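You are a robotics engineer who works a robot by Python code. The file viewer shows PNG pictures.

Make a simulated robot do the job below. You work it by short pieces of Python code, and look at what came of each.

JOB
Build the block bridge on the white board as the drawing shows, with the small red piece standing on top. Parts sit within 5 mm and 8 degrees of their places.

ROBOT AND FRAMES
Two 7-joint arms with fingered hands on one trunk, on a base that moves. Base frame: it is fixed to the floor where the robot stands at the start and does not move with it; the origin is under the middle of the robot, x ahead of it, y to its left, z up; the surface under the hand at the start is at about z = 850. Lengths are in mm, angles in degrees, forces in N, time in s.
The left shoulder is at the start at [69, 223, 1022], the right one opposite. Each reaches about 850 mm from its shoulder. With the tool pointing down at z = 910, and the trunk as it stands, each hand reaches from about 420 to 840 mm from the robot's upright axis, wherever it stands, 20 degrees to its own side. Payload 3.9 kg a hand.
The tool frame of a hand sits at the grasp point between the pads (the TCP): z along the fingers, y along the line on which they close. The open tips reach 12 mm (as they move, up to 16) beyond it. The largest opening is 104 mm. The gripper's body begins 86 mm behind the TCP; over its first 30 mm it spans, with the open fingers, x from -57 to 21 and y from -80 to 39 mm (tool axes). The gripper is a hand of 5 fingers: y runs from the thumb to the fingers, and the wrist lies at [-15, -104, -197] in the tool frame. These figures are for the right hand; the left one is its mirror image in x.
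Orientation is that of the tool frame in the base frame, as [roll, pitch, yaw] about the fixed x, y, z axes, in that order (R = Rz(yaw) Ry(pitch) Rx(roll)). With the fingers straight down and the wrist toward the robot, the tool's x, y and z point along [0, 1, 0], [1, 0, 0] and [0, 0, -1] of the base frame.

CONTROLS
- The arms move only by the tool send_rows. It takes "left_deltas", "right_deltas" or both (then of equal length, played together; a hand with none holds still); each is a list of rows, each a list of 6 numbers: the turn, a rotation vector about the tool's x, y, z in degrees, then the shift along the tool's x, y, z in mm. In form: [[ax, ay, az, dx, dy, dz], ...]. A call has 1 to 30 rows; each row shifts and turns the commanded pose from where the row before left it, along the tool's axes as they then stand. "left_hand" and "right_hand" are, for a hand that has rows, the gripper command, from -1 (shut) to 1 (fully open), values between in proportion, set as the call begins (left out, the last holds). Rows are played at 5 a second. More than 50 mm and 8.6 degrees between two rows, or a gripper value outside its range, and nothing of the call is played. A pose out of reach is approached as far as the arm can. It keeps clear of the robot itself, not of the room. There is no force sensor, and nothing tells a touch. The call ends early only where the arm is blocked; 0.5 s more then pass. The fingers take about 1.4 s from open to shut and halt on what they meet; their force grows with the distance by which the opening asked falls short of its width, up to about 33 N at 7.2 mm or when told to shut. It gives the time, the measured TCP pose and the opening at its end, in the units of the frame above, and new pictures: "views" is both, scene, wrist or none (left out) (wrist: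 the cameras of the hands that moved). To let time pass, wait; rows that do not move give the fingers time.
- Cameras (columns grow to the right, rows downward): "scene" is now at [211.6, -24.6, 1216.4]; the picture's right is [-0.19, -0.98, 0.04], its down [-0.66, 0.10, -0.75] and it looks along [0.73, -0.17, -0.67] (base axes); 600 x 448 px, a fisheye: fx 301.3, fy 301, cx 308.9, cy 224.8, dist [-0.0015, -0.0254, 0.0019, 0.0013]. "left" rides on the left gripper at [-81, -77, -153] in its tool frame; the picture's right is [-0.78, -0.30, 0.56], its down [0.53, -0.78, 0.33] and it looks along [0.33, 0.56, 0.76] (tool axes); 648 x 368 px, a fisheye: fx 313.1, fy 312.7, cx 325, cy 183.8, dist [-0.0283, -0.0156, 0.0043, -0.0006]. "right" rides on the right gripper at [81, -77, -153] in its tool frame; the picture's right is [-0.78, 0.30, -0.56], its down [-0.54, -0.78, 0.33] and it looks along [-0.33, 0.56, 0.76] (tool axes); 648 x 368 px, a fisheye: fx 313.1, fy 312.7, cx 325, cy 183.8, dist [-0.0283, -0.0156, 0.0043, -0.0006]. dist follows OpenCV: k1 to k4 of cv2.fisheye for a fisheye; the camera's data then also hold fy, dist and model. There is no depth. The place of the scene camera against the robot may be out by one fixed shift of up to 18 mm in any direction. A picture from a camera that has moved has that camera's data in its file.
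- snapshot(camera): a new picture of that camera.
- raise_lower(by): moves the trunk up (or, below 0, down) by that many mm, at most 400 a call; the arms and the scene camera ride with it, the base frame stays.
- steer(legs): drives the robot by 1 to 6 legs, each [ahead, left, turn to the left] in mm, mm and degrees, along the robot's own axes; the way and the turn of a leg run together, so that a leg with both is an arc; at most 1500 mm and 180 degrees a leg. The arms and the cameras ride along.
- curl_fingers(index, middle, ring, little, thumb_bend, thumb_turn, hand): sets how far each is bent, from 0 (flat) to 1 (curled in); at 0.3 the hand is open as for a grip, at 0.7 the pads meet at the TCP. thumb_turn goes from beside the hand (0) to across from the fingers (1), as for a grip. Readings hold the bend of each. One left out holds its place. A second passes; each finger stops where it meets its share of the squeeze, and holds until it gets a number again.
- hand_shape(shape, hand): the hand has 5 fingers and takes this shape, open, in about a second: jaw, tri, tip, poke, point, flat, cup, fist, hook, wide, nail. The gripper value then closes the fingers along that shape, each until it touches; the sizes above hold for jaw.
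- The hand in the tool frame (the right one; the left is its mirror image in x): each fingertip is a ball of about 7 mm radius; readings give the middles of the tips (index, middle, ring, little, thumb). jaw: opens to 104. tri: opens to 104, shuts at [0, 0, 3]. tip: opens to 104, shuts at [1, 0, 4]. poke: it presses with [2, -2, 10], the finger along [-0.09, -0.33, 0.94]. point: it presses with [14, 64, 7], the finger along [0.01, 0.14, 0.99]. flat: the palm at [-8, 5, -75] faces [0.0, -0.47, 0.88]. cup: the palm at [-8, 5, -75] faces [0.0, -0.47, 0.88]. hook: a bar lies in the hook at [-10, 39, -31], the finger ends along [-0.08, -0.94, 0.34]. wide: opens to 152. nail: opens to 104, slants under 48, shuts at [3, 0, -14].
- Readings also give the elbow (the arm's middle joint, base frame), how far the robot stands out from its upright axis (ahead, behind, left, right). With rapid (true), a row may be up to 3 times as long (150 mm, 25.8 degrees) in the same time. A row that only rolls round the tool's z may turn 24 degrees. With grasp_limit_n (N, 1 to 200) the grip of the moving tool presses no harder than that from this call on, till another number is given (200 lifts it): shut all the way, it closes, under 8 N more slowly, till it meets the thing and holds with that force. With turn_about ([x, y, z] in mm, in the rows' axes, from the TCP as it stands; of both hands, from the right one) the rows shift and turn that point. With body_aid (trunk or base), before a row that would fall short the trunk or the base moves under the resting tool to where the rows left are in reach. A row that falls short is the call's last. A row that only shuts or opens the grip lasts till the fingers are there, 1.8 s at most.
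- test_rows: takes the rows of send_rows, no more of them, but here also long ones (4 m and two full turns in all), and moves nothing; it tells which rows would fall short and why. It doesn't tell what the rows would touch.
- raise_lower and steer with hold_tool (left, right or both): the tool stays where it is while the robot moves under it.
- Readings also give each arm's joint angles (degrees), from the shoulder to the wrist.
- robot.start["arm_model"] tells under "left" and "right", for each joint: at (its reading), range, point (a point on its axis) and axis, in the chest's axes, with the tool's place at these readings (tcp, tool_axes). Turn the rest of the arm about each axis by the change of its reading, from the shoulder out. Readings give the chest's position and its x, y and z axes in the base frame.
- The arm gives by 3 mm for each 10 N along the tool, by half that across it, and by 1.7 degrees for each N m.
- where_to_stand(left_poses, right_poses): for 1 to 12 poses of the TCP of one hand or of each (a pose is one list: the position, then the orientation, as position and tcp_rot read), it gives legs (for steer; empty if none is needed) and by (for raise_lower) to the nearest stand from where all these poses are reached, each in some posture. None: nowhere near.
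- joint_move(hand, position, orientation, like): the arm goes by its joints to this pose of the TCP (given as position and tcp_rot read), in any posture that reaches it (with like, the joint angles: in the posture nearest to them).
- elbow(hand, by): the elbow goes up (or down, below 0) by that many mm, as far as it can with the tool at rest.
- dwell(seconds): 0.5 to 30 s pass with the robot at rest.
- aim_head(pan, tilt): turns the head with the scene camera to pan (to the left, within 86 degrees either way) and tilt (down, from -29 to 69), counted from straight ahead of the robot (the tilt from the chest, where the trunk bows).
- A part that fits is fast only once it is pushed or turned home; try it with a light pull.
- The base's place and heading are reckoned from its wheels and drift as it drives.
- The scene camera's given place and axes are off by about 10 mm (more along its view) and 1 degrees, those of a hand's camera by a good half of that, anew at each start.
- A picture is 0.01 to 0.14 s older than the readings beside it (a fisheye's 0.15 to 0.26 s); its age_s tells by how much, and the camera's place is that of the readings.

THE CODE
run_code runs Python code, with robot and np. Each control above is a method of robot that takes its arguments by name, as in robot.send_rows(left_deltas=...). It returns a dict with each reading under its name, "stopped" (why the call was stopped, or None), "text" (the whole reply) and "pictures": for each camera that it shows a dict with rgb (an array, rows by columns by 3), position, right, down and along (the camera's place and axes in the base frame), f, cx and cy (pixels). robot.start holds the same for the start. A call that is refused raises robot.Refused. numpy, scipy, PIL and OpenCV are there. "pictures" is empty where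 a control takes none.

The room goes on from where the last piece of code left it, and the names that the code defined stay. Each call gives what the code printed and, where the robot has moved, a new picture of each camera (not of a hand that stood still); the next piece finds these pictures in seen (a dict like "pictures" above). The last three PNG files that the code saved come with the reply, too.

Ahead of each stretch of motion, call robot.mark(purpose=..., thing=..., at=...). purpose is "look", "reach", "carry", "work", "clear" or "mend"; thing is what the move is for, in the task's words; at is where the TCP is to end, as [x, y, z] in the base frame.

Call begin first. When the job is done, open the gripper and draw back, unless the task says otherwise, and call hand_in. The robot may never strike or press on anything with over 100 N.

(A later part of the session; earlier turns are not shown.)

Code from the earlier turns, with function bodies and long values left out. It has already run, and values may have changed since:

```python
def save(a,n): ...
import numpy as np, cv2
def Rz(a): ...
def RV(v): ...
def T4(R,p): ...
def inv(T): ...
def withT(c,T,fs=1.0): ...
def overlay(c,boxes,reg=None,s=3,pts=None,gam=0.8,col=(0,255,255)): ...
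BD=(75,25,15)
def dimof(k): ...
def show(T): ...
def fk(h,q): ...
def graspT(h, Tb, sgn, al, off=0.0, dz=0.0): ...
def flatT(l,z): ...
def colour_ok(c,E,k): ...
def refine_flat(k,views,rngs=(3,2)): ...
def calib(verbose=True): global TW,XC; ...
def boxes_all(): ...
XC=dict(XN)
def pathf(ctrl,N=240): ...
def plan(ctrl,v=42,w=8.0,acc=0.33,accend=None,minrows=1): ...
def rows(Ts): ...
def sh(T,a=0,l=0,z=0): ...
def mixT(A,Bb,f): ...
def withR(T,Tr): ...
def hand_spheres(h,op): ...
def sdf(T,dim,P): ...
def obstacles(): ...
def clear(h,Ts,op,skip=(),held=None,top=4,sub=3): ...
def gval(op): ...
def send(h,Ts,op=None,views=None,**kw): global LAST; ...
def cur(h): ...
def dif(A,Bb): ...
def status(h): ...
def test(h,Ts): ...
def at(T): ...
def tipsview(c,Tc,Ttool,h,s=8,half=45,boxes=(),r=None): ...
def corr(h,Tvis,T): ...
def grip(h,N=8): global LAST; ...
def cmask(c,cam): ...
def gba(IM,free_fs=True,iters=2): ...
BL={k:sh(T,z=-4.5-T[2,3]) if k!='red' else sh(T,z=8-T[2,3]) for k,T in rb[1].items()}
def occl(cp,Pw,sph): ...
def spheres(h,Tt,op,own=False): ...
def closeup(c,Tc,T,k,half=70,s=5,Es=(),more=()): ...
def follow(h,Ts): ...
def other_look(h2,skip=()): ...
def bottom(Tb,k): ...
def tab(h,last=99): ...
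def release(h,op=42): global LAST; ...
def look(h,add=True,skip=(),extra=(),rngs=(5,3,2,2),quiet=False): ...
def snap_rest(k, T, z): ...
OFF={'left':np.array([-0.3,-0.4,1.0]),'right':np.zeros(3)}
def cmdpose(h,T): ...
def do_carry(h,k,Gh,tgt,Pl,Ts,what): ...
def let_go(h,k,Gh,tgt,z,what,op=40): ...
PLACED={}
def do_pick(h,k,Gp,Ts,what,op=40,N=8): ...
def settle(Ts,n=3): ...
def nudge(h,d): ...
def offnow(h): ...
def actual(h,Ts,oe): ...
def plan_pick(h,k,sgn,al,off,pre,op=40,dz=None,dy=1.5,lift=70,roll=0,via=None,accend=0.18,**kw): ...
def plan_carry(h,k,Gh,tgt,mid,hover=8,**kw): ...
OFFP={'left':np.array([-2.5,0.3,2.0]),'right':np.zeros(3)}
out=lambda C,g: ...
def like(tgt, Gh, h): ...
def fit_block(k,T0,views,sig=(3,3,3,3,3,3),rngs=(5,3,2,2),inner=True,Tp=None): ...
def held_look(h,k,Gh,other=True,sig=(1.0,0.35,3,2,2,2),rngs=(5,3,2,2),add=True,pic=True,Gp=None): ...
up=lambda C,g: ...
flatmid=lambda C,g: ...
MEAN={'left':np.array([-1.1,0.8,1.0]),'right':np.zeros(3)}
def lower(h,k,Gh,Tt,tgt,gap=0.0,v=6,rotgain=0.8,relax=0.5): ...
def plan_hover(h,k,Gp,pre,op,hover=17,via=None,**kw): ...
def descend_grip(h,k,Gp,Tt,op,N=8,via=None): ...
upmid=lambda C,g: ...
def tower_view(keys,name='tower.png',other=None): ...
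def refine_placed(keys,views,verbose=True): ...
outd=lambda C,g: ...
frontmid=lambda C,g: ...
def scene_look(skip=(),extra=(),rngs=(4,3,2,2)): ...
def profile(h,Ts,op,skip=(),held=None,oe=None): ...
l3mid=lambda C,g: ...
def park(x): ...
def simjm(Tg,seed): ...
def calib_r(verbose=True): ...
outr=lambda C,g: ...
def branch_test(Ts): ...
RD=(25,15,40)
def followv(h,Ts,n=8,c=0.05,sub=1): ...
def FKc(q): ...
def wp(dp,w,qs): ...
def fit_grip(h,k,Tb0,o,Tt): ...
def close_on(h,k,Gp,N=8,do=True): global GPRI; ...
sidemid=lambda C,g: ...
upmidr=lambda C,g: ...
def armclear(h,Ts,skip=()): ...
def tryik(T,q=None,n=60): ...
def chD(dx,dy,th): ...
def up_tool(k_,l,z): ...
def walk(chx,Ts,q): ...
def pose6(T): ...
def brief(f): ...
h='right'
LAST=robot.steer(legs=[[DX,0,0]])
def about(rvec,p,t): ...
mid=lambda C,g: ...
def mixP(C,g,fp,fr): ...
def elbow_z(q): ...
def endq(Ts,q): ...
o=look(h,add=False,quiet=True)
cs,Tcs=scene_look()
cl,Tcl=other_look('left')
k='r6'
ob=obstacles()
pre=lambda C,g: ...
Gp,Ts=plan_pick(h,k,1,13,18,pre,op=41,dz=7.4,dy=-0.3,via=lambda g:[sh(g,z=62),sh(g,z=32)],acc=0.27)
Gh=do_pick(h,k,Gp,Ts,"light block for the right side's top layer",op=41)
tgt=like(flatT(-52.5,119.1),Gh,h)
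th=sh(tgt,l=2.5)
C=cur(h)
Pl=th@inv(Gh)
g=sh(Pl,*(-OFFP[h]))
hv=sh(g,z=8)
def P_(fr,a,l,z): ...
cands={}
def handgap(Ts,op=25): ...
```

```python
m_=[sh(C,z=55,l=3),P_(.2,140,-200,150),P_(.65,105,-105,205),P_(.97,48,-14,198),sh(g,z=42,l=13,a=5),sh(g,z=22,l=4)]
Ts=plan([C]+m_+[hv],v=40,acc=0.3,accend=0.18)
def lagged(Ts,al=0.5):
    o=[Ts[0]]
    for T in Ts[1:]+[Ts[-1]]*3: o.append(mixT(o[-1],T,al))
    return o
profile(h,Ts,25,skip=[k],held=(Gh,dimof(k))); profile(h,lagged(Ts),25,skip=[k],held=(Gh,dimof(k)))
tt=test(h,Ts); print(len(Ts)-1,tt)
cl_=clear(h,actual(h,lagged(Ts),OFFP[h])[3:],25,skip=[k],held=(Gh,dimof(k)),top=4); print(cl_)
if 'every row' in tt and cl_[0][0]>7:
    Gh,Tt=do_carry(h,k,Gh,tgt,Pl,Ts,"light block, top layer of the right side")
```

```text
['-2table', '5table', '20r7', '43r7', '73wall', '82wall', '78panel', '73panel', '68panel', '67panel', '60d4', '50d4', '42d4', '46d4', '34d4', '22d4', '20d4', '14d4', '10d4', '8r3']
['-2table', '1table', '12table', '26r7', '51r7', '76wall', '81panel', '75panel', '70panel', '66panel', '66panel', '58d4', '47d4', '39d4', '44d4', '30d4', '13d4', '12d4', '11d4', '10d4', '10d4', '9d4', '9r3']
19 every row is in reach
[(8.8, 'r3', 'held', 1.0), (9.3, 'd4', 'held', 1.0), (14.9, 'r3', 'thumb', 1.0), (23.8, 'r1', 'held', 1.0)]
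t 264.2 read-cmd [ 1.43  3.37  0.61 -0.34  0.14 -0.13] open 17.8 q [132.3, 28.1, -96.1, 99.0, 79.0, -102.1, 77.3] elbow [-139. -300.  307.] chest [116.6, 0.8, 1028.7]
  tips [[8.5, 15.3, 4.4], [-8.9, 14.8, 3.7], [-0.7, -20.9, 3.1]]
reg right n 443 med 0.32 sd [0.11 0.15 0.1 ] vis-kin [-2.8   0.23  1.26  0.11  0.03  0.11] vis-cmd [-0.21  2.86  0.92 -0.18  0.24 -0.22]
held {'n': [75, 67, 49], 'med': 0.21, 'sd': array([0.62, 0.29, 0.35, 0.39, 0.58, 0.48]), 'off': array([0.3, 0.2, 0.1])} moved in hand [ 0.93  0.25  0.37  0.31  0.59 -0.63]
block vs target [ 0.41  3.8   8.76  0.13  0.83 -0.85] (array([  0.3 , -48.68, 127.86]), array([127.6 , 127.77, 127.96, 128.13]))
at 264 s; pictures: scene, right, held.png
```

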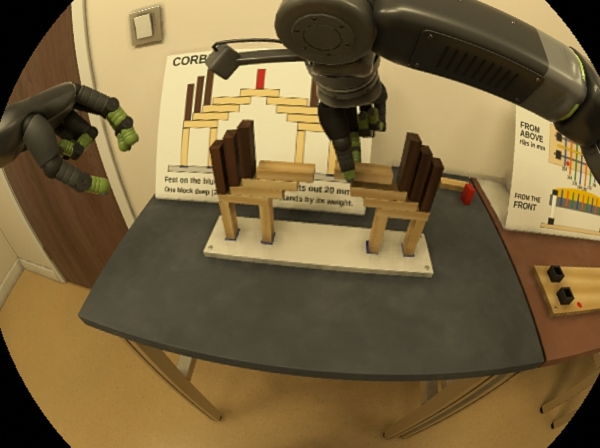

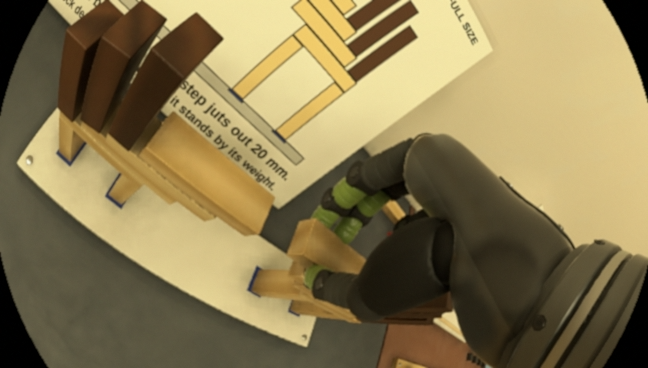

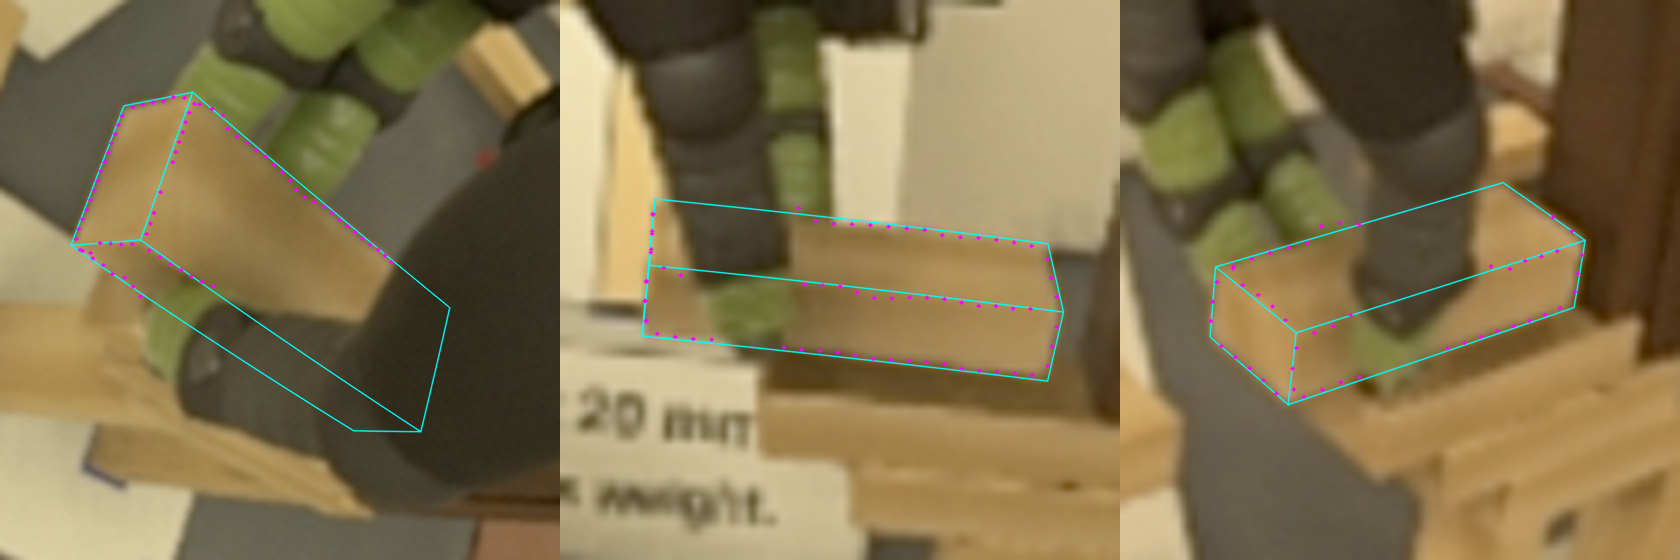

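```python
def allviews(held=None):
    o=look(h,add=False,quiet=True,skip=[held] if held else ()); cs,Tcs=scene_look(skip=[held] if held else ()); cl,Tcl=other_look('left',[held] if held else ())
    Tt=o['Tc']@inv(XC[h]); op_=max(LAST[h+'_opening'],25); sp=spheres(h,Tt,op_); TL=Tcl@inv(XC['left'])
    return [(o['c'],o['Tc'],[spheres(h,Tt,op_,True)]),(cs,Tcs,[sp,spheres('left',TL,43)]),(cl,Tcl,[sp,spheres('left',TL,43,True)])]
views=allviews(k)
refine_placed(['r3','r1','l2','l3','l6','d1','d2','d3'],views)
print({kk:round(BL[kk][2,3],2) for kk in('r5','r1','r3','l1','l6','l3','l2')})
cc=withT(*views[0][:2]); save(overlay(cc,[(BL[kk],BD) for kk in('d1','d2','d3')],(40,0,240,170),6,gam=0.6),'ov.png')
for kk in('d1','d2','d3'):
    T,info,Es=fit_block(kk,BL[kk],views[:1],np.array([3,.05,.05,0.3,1.5,1.5]),(3,2,2)); print(kk,info,dif(PLACED[kk],T))
```

```text
r3 [14, 21, 24] 0.11 shift [ 0.8  -0.49  0.09 -0.    0.    0.49] vs place [-0.02  0.51  0.36 -0.   -0.    0.9 ]
r1 [10, 42, 32] 0.3 shift [-0.21  0.01  0.08  0.    0.   -0.02] vs place [-1.16  1.06  0.23  0.    0.   -0.47]
l2 [166, 75, 59] 0.18 shift [ 0.04 -0.03  0.01  0.01 -0.02 -0.21] vs place [-0.41 -0.77  0.11  0.01 -0.03  0.37]
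l3 [17, 32, 25] 0.2 shift [-0.23 -0.07  0.04 -0.    0.   -0.25] vs place [-1.17 -0.35 -0.05  0.    0.   -0.93]
l6 [19, 40, 36] 0.56 shift [ 0.66 -0.08 -0.06 -0.    0.   -1.91] vs place [-1.01 -0.44 -0.9  -0.    0.01 -0.43]
d1 [193, 70, 66] 0.19 shift [ 0.42  0.06 -0.13  0.07 -0.01  0.64] vs place [-1.92 -0.56  0.11  0.09 -0.    0.29]
d2 [130, 50, 65] 0.18 shift [ 1.4   0.07 -0.25  0.01  0.   -0.17] vs place [-1.01  0.85 -0.28  0.01 -0.    5.51]
d3 [98, 46, 77] 0.14 shift [ 0.1   0.07 -0.17 -0.   -0.02 -0.33] vs place [-0.98  0.03 -0.38  0.01 -0.03 -0.53]
{'r5': np.float64(82.01), 'r1': np.float64(96.83), 'r3': np.float64(111.86), 'l1': np.float64(82.06), 'l6': np.float64(96.6), 'l3': np.float64(111.75), 'l2': np.float64(126.81)}
d1 {'n': [193], 'med': 0.18, 'sd': array([0.23, 0.05, 0.05, 0.17, 0.15, 0.05]), 'off': array([0.])} [-1.83 -0.7  -0.23  0.14 -0.02  0.4 ]
d2 {'n': [129], 'med': 0.23, 'sd': array([0.53, 0.05, 0.05, 0.25, 0.22, 0.13]), 'off': array([0.])} [-0.71  1.16 -0.72  0.02 -0.    5.4 ]
d3 {'n': [98], 'med': 0.13, 'sd': array([0.65, 0.05, 0.05, 0.28, 0.16, 0.2 ]), 'off': array([0.])} [-0.89  0.23 -0.57  0.   -0.04 -1.23]
at 264 s; pictures: ov.png
```

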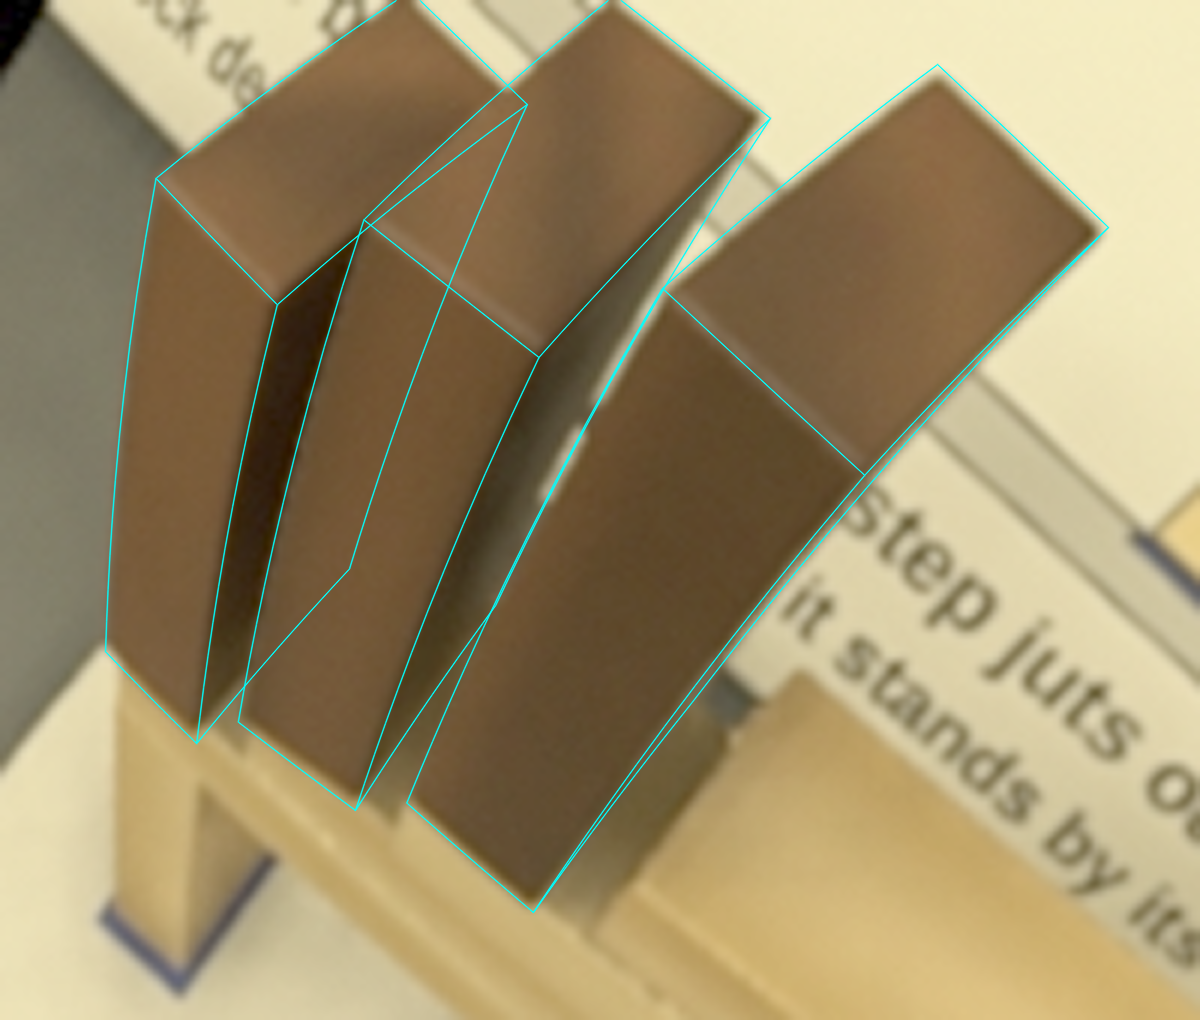

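```python
tgt=like(flatT(-52.5,119.3),Gh,h)
MEAN['right']=np.array([-0.2,2.3,0.7])
Gh,Tt=lower(h,k,Gh,Tt,tgt,gap=0.5,relax=0.4,v=5)
```

```text
t 265.9 read-cmd [ 0.9   2.09  0.79 -0.15  0.31 -0.09] open 17.8 q [131.7, 29.3, -96.4, 101.4, 77.7, -101.4, 77.9] elbow [-141. -306.  305.] chest [116.6, 0.8, 1028.7]
  tips [[8.5, 15.3, 4.4], [-8.9, 14.8, 3.7], [-0.7, -20.9, 3.1]]
reg right n 444 med 0.24 sd [0.12 0.15 0.08] vis-kin [-2.95  0.28  0.43  0.16  0.07  0.17] vis-cmd [-0.32  2.08  1.46 -0.12  0.27 -0.06]
held {'n': [73, 66, 46], 'med': 0.25, 'sd': array([0.67, 0.31, 0.39, 0.44, 0.61, 0.52]), 'off': array([0.4, 0.1, 0.1])} moved in hand [ 0.17 -0.22 -0.54 -0.11 -0.48 -0.15]
block vs target [ 0.11 -0.78  0.57 -0.02 -0.29 -0.17] (array([  0.14, -53.28, 119.87]), array([119.8 , 119.83, 119.92, 119.95]))
at 266 s; pictures: scene, right, held.png
```

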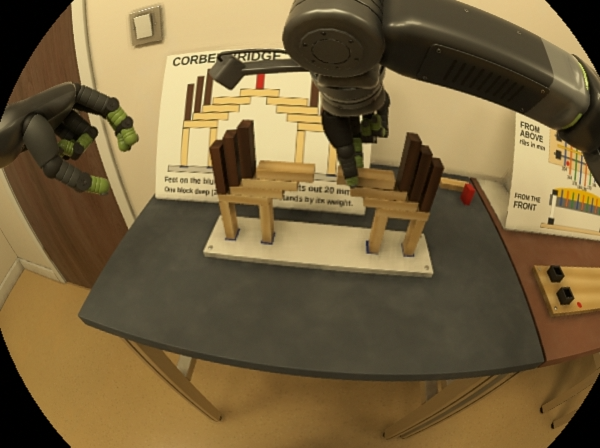

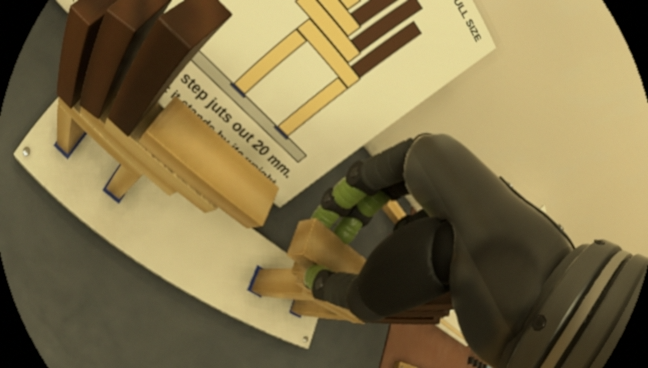

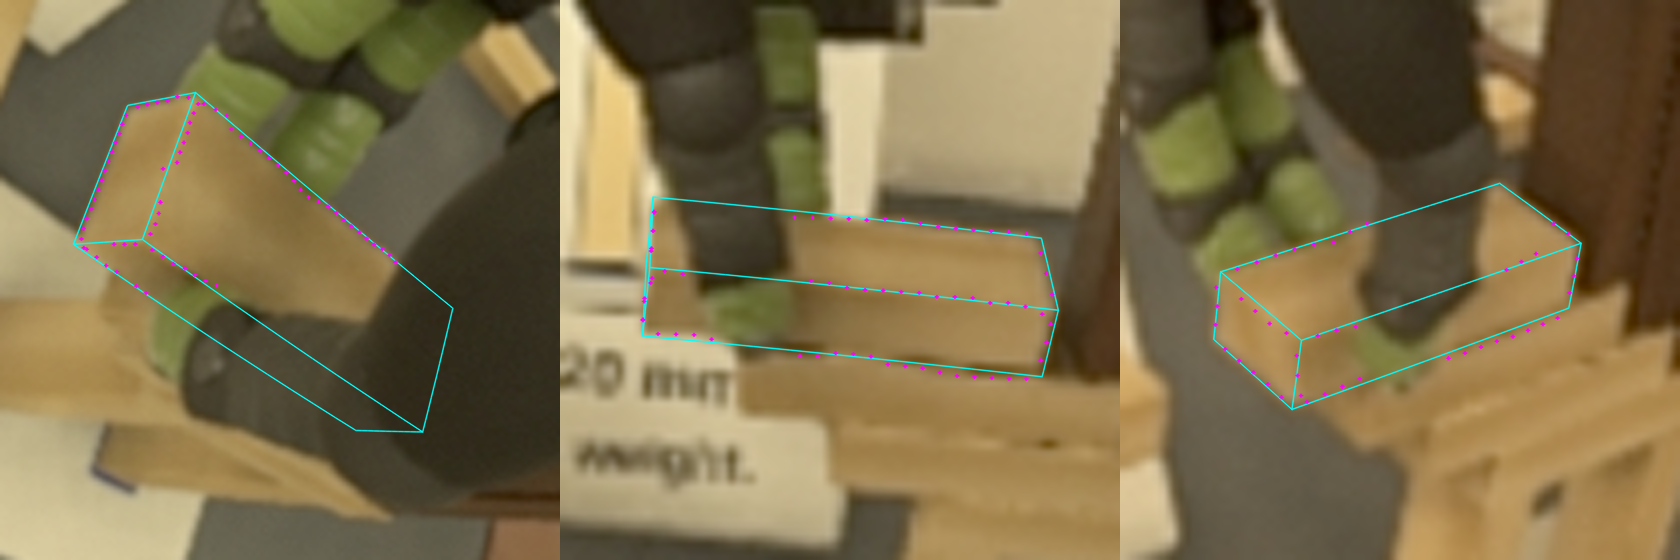

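```python
C=cur(h); send(h,[C,sh(C,z=-0.4,l=0.2),sh(C,z=-0.4,l=0.2)])
let_go(h,k,Gh,like(flatT(-52.5,119.3),Gh,h),119.3,"light block on the right side's top layer",op=42)
views=allviews(); refine_placed(['r4','r2','r5','r1','r3','r6','d4','d5','d6','l2'],views)
```

```text
t 268.7 read-cmd [ 0.14  0.53  0.99 -0.25  0.12 -0.05] open 43.0 q [131.7, 29.5, -96.4, 101.5, 77.7, -101.4, 77.9] elbow [-141. -305.  303.] chest [116.6, 0.8, 1028.7]
  tips [[8.3, 28.6, 3.4], [-9.2, 28.7, 3.7], [0.5, -28.6, 3.2]]
reg right n 313 med 0.40 sd [0.24 0.2  0.17] vis-kin [-2.33  0.41 -0.26 -0.28 -0.11  0.01] vis-cmd [ 0.4   0.43 -0.77 -0.43  0.11 -0.22]
held {'n': [86, 50, 38], 'med': 0.18, 'sd': array([0.58, 0.3 , 0.33, 0.42, 0.6 , 0.51]), 'off': array([0.8, 0.2, 0.2])} moved in hand [-0.26  1.41  1.48 -0.19  0.36 -0.77]
FREE block vs target [ 0.54 -0.86 -0.48 -0.52 -0.08 -1.09] (array([  0.55, -53.42, 118.82]), array([118.46, 118.5 , 119.15, 119.18]))
r4 [43, 41, 45] 0.2 shift [-0.22  0.23 -0.12 -0.    0.    0.16] vs place [-0.82 -1.97 -0.17 -0.01  0.01  0.76]
r2 [15, 35, 37] 0.26 shift [ 0.52 -0.24 -0.14  0.   -0.    0.38] vs place [ 0.29  1.15  0.01  0.01 -0.    0.55]
r5 [21, 16] 0.13 shift [-0.05  0.27  0.03 -0.    0.    0.08] vs place [-0.83 -0.4   0.04 -0.    0.   -0.01]
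r1 [4, 42, 22] 0.24 shift [ 0.23 -0.26  0.04  0.    0.   -0.3 ] vs place [-0.93  0.8   0.27  0.    0.   -0.77]
r3 [13, 27, 15] 0.17 shift [-0.27 -0.04  0.09  0.    0.   -0.05] vs place [-0.28  0.47  0.44  0.   -0.    0.85]
r6 [84, 49, 38] 0.16 shift [-0.3   0.2  -0.09 -0.    0.    0.24] vs place [ 0.24 -0.65 -0.09 -0.    0.   -0.85]
d4 [65, 22] 0.1 shift [ 1.06 -0.18 -0.11  0.   -0.    0.65] vs place [ 1.24 -1.97 -0.07  0.01 -0.01  0.25]
d5 [46, 37] 0.06 shift [ 0.11 -0.09  0.03 -0.    0.   -0.49] vs place [ 0.49  0.06 -0.1  -0.01 -0.01  0.36]
d6 [44, 33] 0.05 shift [ 0.18 -0.28  0.02 -0.    0.   -0.29] vs place [-0.27  0.62 -0.07  0.    0.   -0.4 ]
l2 [154, 75, 60] 0.2 shift [-0.16  0.07  0.07 -0.   -0.01  0.47] vs place [-0.57 -0.69  0.18  0.01 -0.04  0.84]
at 269 s; pictures: scene, right, held.png
```

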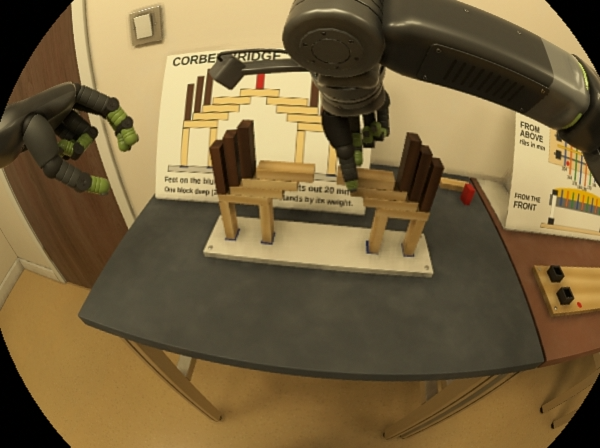

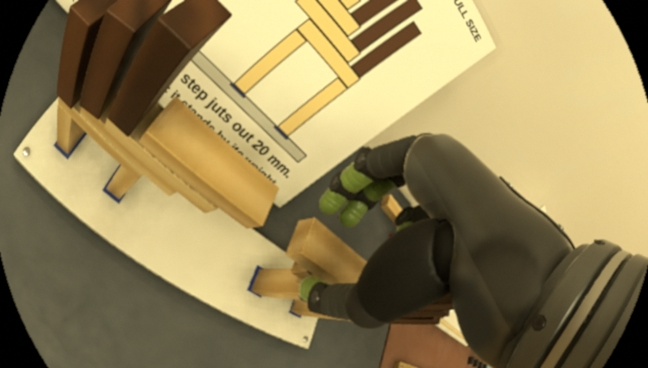

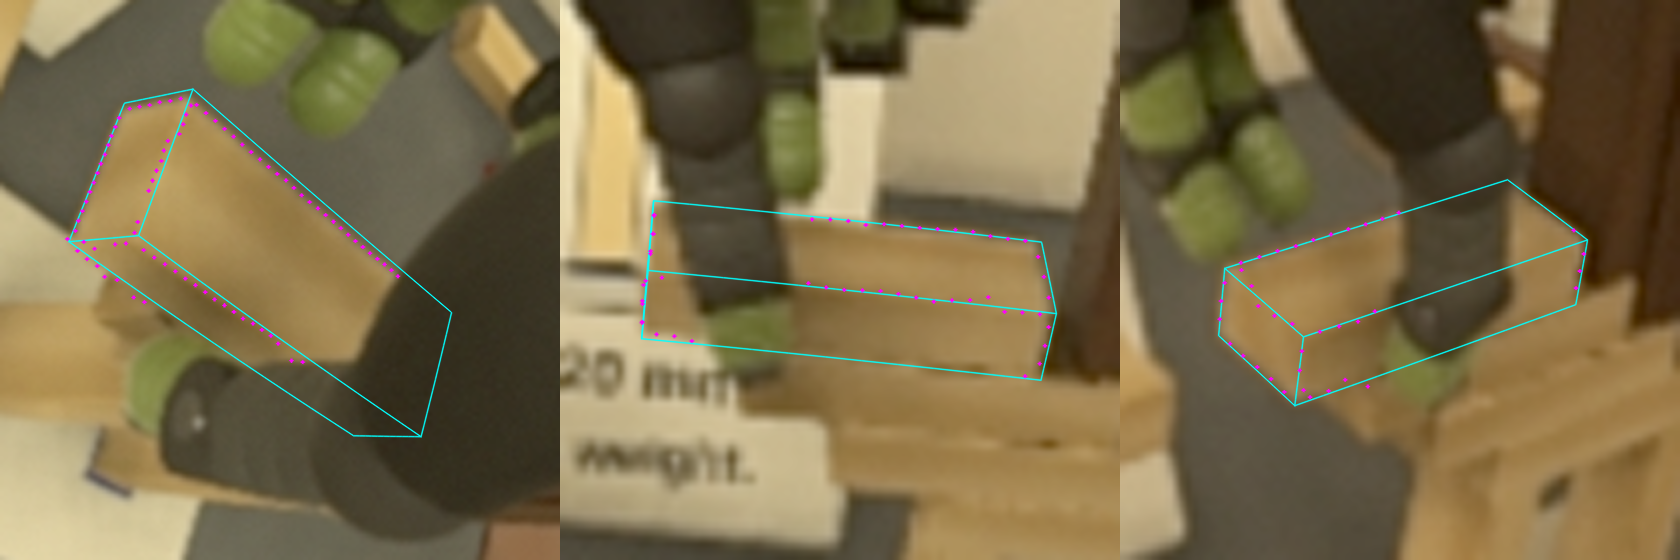

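```python
k='r7'; print(show(BL[k]),show(BL['red']))
for al,dz in((0,6.4),(6,6.9)):
 for roll in (0,-3):
  for off in (12,16,20):
    Gp=graspT(h,BL[k],-1,al,off,dz+(-0.4 if roll else 0))@T4(RV(np.array([roll,0,0.])),[0,-0.3,0])
    print(al,roll,off,show(Gp)[:3],[(a,b,c_) for a,b,c_,_ in clear(h,[sh(Gp,z=40),Gp],38,top=5,sub=8)])
```

```text
[ 226.1 -295.6   -4.5    0.     0.   -94.2] [ 174.8 -307.2    8.     0.     0.     6.6]
0 0 12 [ 226.7 -283.6    1.9] [(3.4, 'table', 'idx'), (5.8, 'r7', 'thumb'), (8.8, 'red', 'thumb'), (12.2, 'wall', 'idx'), (41.0, 'sign2', 'body')]
0 0 16 [ 227.  -279.6    1.9] [(3.4, 'table', 'idx'), (5.8, 'r7', 'thumb'), (11.9, 'wall', 'idx'), (12.7, 'red', 'thumb'), (45.0, 'sign2', 'body')]
0 0 20 [ 227.3 -275.6    1.9] [(3.4, 'table', 'idx'), (5.8, 'r7', 'thumb'), (11.7, 'wall', 'idx'), (16.7, 'red', 'thumb'), (49.0, 'sign2', 'body')]
0 -3 12 [ 226.7 -283.6    1.5] [(2.1, 'table', 'thumb'), (5.7, 'r7', 'thumb'), (8.7, 'red', 'thumb'), (14.2, 'wall', 'idx'), (41.3, 'sign2', 'body')]
0 -3 16 [ 227.  -279.6    1.5] [(2.1, 'table', 'thumb'), (5.7, 'r7', 'thumb'), (12.7, 'red', 'thumb'), (13.9, 'wall', 'idx'), (45.3, 'sign2', 'body')]
0 -3 20 [ 227.3 -275.6    1.5] [(2.1, 'table', 'thumb'), (5.7, 'r7', 'thumb'), (13.6, 'wall', 'idx'), (16.6, 'red', 'thumb'), (49.3, 'sign2', 'body')]
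6 0 12 [ 226.7 -283.6    2.4] [(3.1, 'table', 'idx'), (5.8, 'r7', 'thumb'), (10.8, 'red', 'thumb'), (12.0, 'wall', 'idx'), (52.8, 'sign2', 'body')]
6 0 16 [ 227.  -279.6    2.4] [(3.1, 'table', 'idx'), (5.8, 'r7', 'thumb'), (11.7, 'wall', 'idx'), (14.8, 'red', 'thumb'), (56.8, 'sign2', 'body')]
6 0 20 [ 227.3 -275.6    2.4] [(3.1, 'table', 'idx'), (5.8, 'r7', 'thumb'), (11.4, 'wall', 'idx'), (18.8, 'red', 'thumb'), (60.8, 'sign2', 'body')]
6 -3 12 [ 226.7 -283.6    2. ] [(2.7, 'table', 'thumb'), (5.7, 'r7', 'thumb'), (10.5, 'red', 'thumb'), (13.9, 'wall', 'idx'), (53.1, 'sign2', 'body')]
6 -3 16 [ 227.  -279.6    2. ] [(2.7, 'table', 'thumb'), (5.7, 'r7', 'thumb'), (13.6, 'wall', 'idx'), (14.5, 'red', 'thumb'), (57.0, 'sign2', 'body')]
6 -3 20 [ 227.3 -275.6    2. ] [(2.7, 'table', 'thumb'), (5.7, 'r7', 'thumb'), (13.3, 'wall', 'idx'), (18.5, 'red', 'thumb'), (61.0, 'sign2', 'body')]
at 269 s; pictures: none, as the robot has not moved
```

```python
op=38; OFF['right']=np.array([0.3,1.5,1.0])
Gp=graspT(h,BL[k],-1,0,15,6.2)@T4(RV(np.array([-2,0,0.])),[0,-0.3,0])
g=sh(Gp,*(-OFF[h])); C=cur(h); hv=sh(g,z=18,a=-1,l=1)
cands={}
for nm,m_ in dict(
 a=[sh(C,z=35,l=3),sh(C,z=70,l=6,a=25),P_(.25,95,-85,222),P_(.7,165,-215,170),sh(g,z=85,a=-18,l=8),sh(g,z=45,a=-4,l=3)],
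 b=[sh(C,z=35,l=3),sh(C,z=72,l=6,a=15),P_(.25,75,-75,238),P_(.7,160,-215,185),sh(g,z=85,a=-18,l=8),sh(g,z=45,a=-4,l=3)],
 ).items():
    T_=plan([C]+m_+[hv],acc=0.27,accend=0.2); cands[nm]=T_
    print(nm,len(T_)-1,follow(h,T_)[::2]); profile(h,T_,43,oe=OFF[h]); profile(h,lagged(T_),43,oe=OFF[h]); armclear(h,T_)
    print(clear(h,actual(h,T_,OFF[h])[3:],43,top=7)); print(test(h,T_))
```

```text
a 16 (array([ 113.,   53., -100.,   68.,   73.,  -61.,   40.]), array([-159., -421.,  199.]))
['6r6', '6r6', '15r6', '37r6', '44d4', '36d4', '49d4', '66d4', '82panel', '79wall', '61wall', '44wall', '30wall', '21wall', '16wall', '14wall', '13wall']
['6r6', '6r6', '8r6', '20r6', '38d4', '34d4', '30d4', '44d4', '62d4', '82panel', '80wall', '62wall', '46wall', '33wall', '24wall', '19wall', '16wall', '14wall', '14wall', '13wall']
 forearm [(75, 'sign2', 16), (110, 'd4', 0), (119, 'wall', 16)] joint margin 15
[(13.1, 'wall', 'idx', 1.0), (13.4, 'red', 'thumb', 1.0), (13.5, 'r7', 'idx', 1.0), (20.7, 'table', 'thumb', 1.0), (34.9, 'd4', 'thumb', 0.13), (37.2, 'r6', 'thumb', 0.0), (46.0, 'sign2', 'body', 0.92)]
every row is in reach
b 17 (array([ 114.,   53., -100.,   68.,   73.,  -60.,   40.]), array([-159., -421.,  200.]))
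['6r6', '6r6', '14r6', '36r6', '49d4', '37d4', '41d4', '58d4', '79d4', '93wall', '74wall', '57wall', '41wall', '28wall', '20wall', '15wall', '14wall', '13wall']
['6r6', '6r6', '8r6', '20r6', '39d4', '39d4', '27d4', '37d4', '54d4', '76d4', '94wall', '76wall', '58wall', '43wall', '32wall', '24wall', '18wall', '16wall', '14wall', '14wall', '13wall']
 forearm [(75, 'sign2', 17), (110, 'd4', 0), (119, 'wall', 17)] joint margin 15
[(13.1, 'wall', 'idx', 1.0), (13.4, 'red', 'thumb', 1.0), (13.5, 'r7', 'idx', 1.0), (20.7, 'table', 'thumb', 1.0), (34.4, 'd4', 'thumb', 0.17), (35.8, 'r6', 'thumb', 0.0), (46.0, 'sign2', 'body', 0.93)]
every row is in reach
at 269 s; pictures: scene
```

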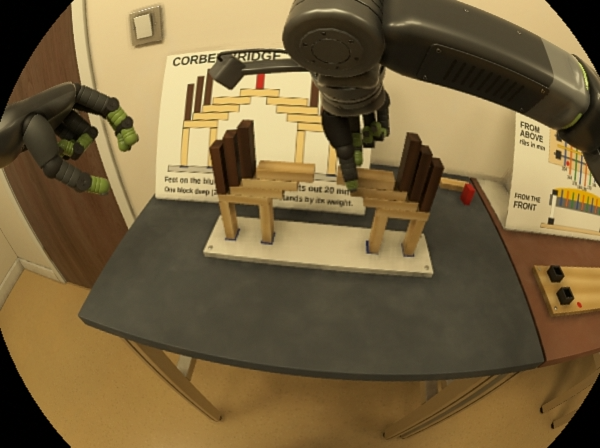

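```python
Ts=cands['a']
robot.mark(purpose="reach",thing="light block for the top of the bridge (key)",at=at(Gp))
send(h,settle(Ts)); status(h)
o=look(h,add=False,rngs=(4,3,2,2)); Tt=o['Tc']@inv(XC[h]); print('tool vs grasp',dif(Gp,Tt))
ob=obstacles()
cc=withT(o['c'],o['Tc']); save(overlay(cc,[(BL['r7'],BD),(BL['red'],RD),(T4(np.eye(3),[285,-280,-12]),(4,200,0.1))],(160,60,480,368),4,gam=0.8),'ov.png')
```

```text
t 273.3 read-cmd [ 1.59 -0.94  0.92 -0.19  0.11 -0.12] open 43.0 q [112.3, 53.7, -97.1, 68.5, 71.3, -62.0, 39.9] elbow [-158. -423.  196.] chest [117.2, -1.8, 1029.8]
  tips [[8.3, 28.6, 3.4], [-9.2, 28.7, 3.7], [0.5, -28.6, 3.2]]
reg right n 91 med 0.08 sd [1.79 2.2  0.47] vis-kin [-3.21  1.3  -0.03  0.26  0.25 -0.15] vis-cmd [-0.46  0.08  1.5   0.05  0.41 -0.31]
tool vs grasp [-1.76 -0.42 18.5   0.05  0.41 -0.31]
at 273 s; pictures: scene, right, ov.png
```

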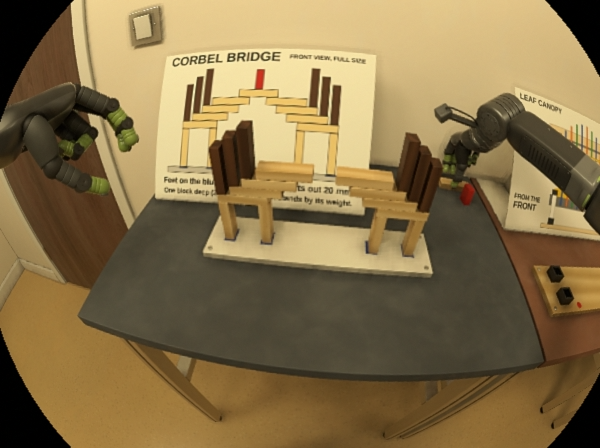

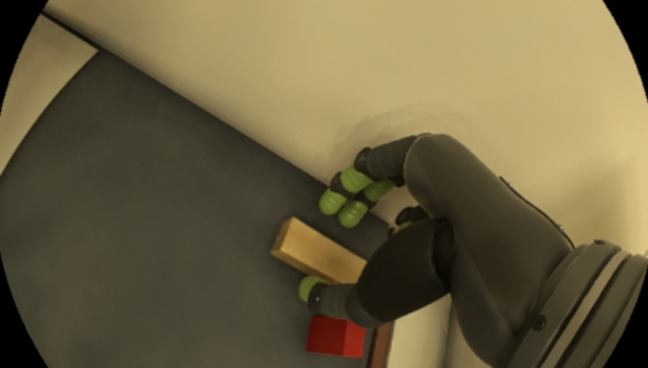

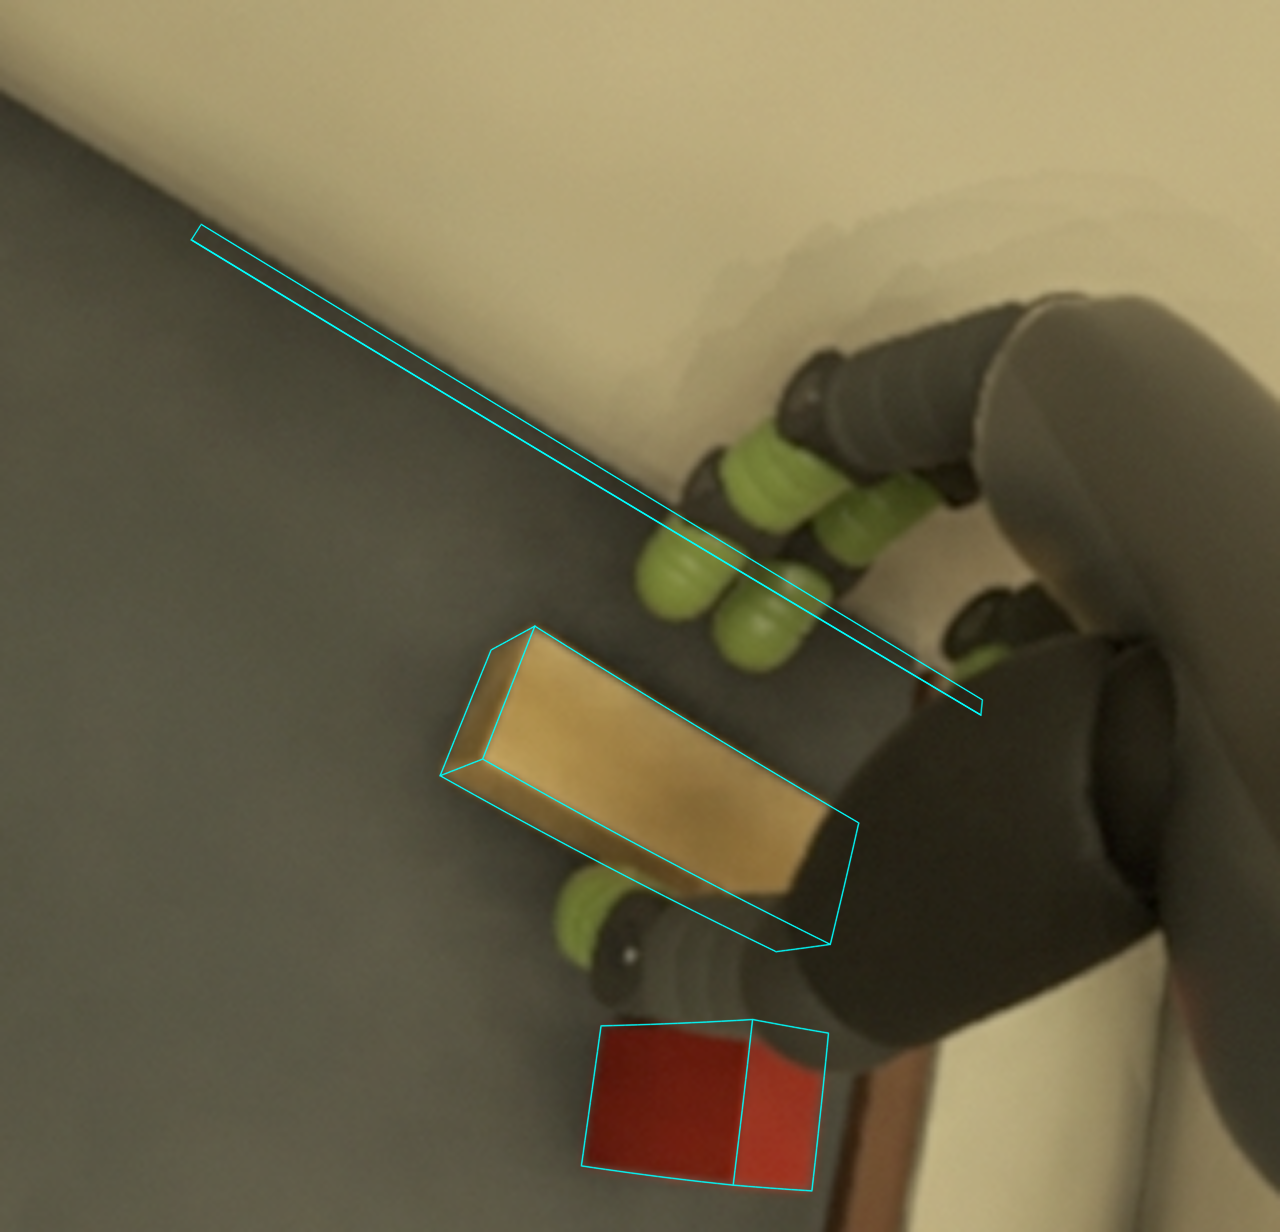

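```python
Tr_,info,Es=fit_block('red',BL['red'],[(o['c'],o['Tc'],[spheres(h,Tt,43,True)])],(0.05,0.05,3,1.5,1.5,0.2),(3,2,2)); print('red',info,dif(BL['red'],Tr_))
Gh=descend_grip(h,k,sh(Gp,z=0.2),Tt,op)
```

```text
red {'n': [62], 'med': 0.16, 'sd': array([0.05, 0.05, 0.75, 0.1 , 0.2 , 0.2 ]), 'off': array([0.])} [-0.01 -0.11  0.    0.   -0.   -1.22]
t 274.6 read-cmd [ 0.18 -0.74  0.22 -0.08  0.02  0.17] open 39.4 q [110.2, 54.0, -97.1, 69.1, 70.1, -59.6, 40.7] elbow [-156. -424.  185.] chest [117.2, -1.8, 1029.8]
  tips [[7.4, 25.9, 3.3], [-9.2, 26.7, 2.8], [-0.1, -26.9, 3.6]]
t 276.0 read-cmd [ 0.25 -0.62  0.12 -0.08  0.12  0.17] open 23.0 q [110.2, 54.0, -97.1, 69.1, 70.1, -59.6, 40.7] elbow [-156. -424.  185.] chest [117.2, -1.9, 1029.8]
  tips [[8.3, 17.5, 3.8], [-8.8, 17.5, 4.2], [-0.7, -19.8, 3.3]]
reg right n 41 med 0.14 sd [7.81 3.64 2.69] vis-kin [-3.95  2.26  0.68  0.04  0.73  0.44] vis-cmd [-0.63  0.75  1.29  0.09  0.41 -0.07]
tool vs grasp [-0.17  0.67 -0.21  0.04  0.    0.24]
{'n': [81], 'med': 0.25, 'sd': array([0.38, 0.1 , 0.36, 0.18, 0.22, 0.3 ]), 'off': array([0.])} block moved [-2.53 -0.24 -0.18 -0.02  0.1   0.97] 
 in hand [-16.1  -2.3   6.3 177.9   0.  179.3] tips on block [[-24.1, 20.0, 3.2], [-7.0, 19.8, 2.8], [-15.6, -17.4, 2.4]]
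at 276 s; pictures: scene, right, grip.png
```

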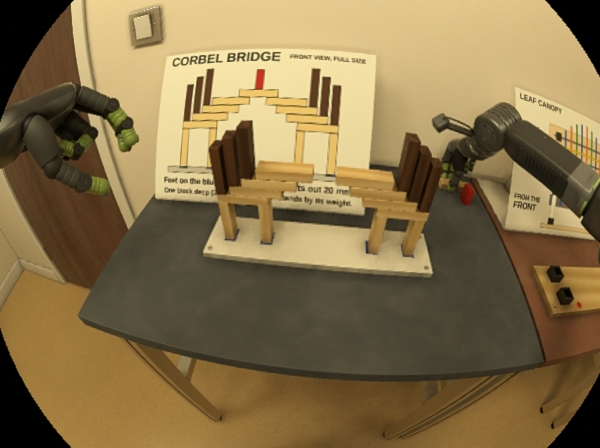

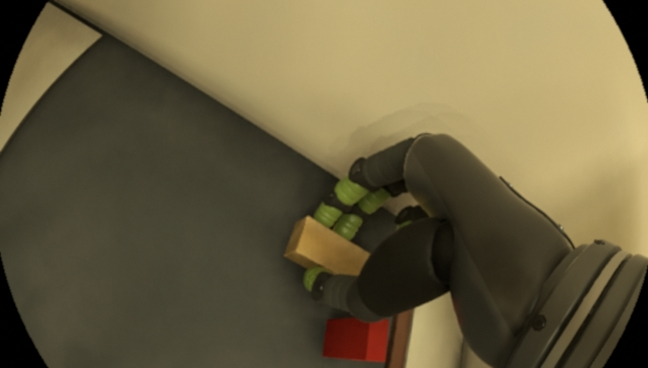

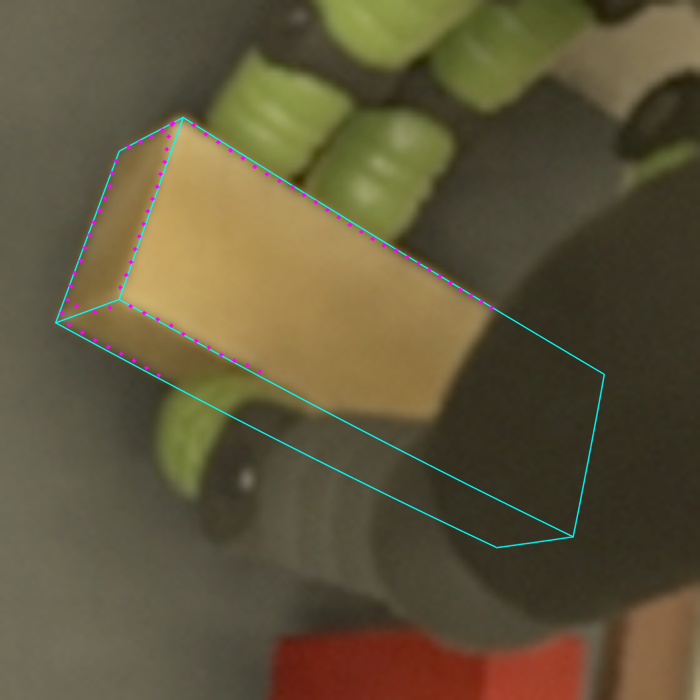

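```python
BL['red']=T4(Rz(6.0),BL['red'][:3,3])
ztop=(BL['l2'][2,3]+BL['r6'][2,3])/2+7.4; print('L3 centres',BL['l2'][:3,3].round(2),BL['r6'][:3,3].round(2),ztop)
tgt=like(flatT(0,134.15),Gh,h)
OFFP['right']=np.array([-0.2,2.2,1.0])
C=cur(h); Pl=tgt@inv(Gh); g=sh(Pl,*(-OFFP[h])); hv=sh(g,z=8); print(show(Pl))
cands={}
for nm,m_ in dict(
 a=[sh(C,z=45,l=2),sh(C,z=90,l=8,a=-12),P_(.3,165,-200,180),P_(.7,105,-75,212),P_(.97,35,8,200),sh(g,z=38,a=3),sh(g,z=20)],
 ).items():
    T_=plan([C]+m_+[hv],acc=0.28,accend=0.2); cands[nm]=T_
    print(nm,len(T_)-1,follow(h,T_)[::2]); profile(h,T_,25,skip=[k],held=(Gh,dimof(k))); profile(h,lagged(T_),25,skip=[k],held=(Gh,dimof(k))); armclear(h,T_)
    print(clear(h,actual(h,T_,OFFP[h])[2:],25,skip=[k],held=(Gh,dimof(k)),top=8)); print(test(h,T_),'left hand gap',handgap(T_)); print(followv(h,T_)[-4:])
print('at place',clear(h,[sh(Pl,z=8),Pl],42,skip=[k],top=5), test(h,cands['a']+[g]))
```

```text
L3 centres [ -0.77  51.81 126.88] [  0.24 -53.15 126.71] 134.19842459679464
[  2.3  16.  148.  177.9  -0.1  89.3]
a 17 (array([134.,  28., -97., 100.,  81., -91.,  86.]), array([-144., -299.,  319.]))
['-0table', '6table', '14wall', '18wall', '28wall', '44wall', '60wall', '78wall', '71panel', '61panel', '62d4', '58d4', '39d4', '45d4', '41l2', '24l2', '12l2', '8l2']
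['-0table', '3table', '13table', '16wall', '22wall', '33wall', '47wall', '62wall', '79wall', '67panel', '58panel', '58d4', '54d4', '36d4', '37d4', '36l2', '24l2', '16l2', '12l2', '10l2', '9l2']
 forearm [(68, 'sign2', 0), (108, 'jig', 0), (117, 'd6', 0)] joint margin 22
[(7.8, 'l2', 'held', 1.0), (7.9, 'r6', 'held', 1.0), (11.5, 'l2', 'thumb', 1.0), (14.5, 'wall', 'idx', 0.0), (18.7, 'red', 'thumb', 0.0), (22.6, 'red', 'held', 0.04), (22.7, 'r3', 'held', 1.0), (22.8, 'table', 'held', 0.0)]
every row is in reach left hand gap 89
[[82, -93, 80], [82, -93, 84], [81, -92, 85], [81, -91, 86]]
at place [(8.7, 'l2', 'thumb', 1.0), (23.4, 'r6', 'mid', 1.0), (25.8, 'l3', 'thumb', 1.0), (45.6, 'r3', 'mid', 1.0), (48.0, 'l6', 'idx', 1.0)] every row is in reach
at 276 s; pictures: scene
```

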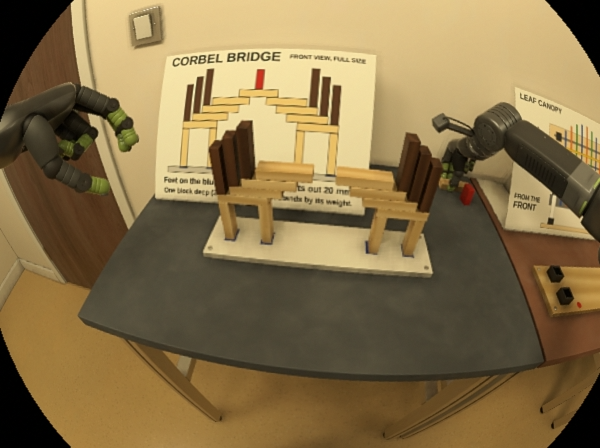

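```python
Ts=cands['a']
Gh,Tt=do_carry(h,k,Gh,tgt,Pl,Ts,"light block across the top of the bridge (key)")
```

```text
t 280.9 read-cmd [-0.65 -0.15 -1.91 -0.37 -0.1  -0.28] open 21.7 q [131.9, 28.4, -93.2, 100.2, 78.6, -94.4, 85.3] elbow [-138. -301.  307.] chest [117.5, 0.9, 1028.2]
  tips [[9.2, 15.9, 4.5], [-7.6, 15.9, 3.9], [-0.1, -19.5, 3.0]]
reg right n 375 med 0.25 sd [0.2  0.27 0.18] vis-kin [-2.84  2.05  0.73  0.05  0.27  0.06] vis-cmd [-1.3   0.66 -0.77 -0.24  0.29 -0.15]
held {'n': [82, 57, 52], 'med': 0.25, 'sd': array([0.6 , 0.3 , 0.37, 0.34, 0.58, 0.47]), 'off': array([0.6, 0.2, 0.2])} moved in hand [ 1.59  0.32 -0.98 -0.54 -0.2  -2.18]
block vs target [ 0.41 -1.24  5.33 -0.78  0.09 -2.33] (array([  0.4 ,  -1.34, 139.48]), array([138.96, 138.99, 139.97, 140.  ]))
at 281 s; pictures: scene, right, held.png
```

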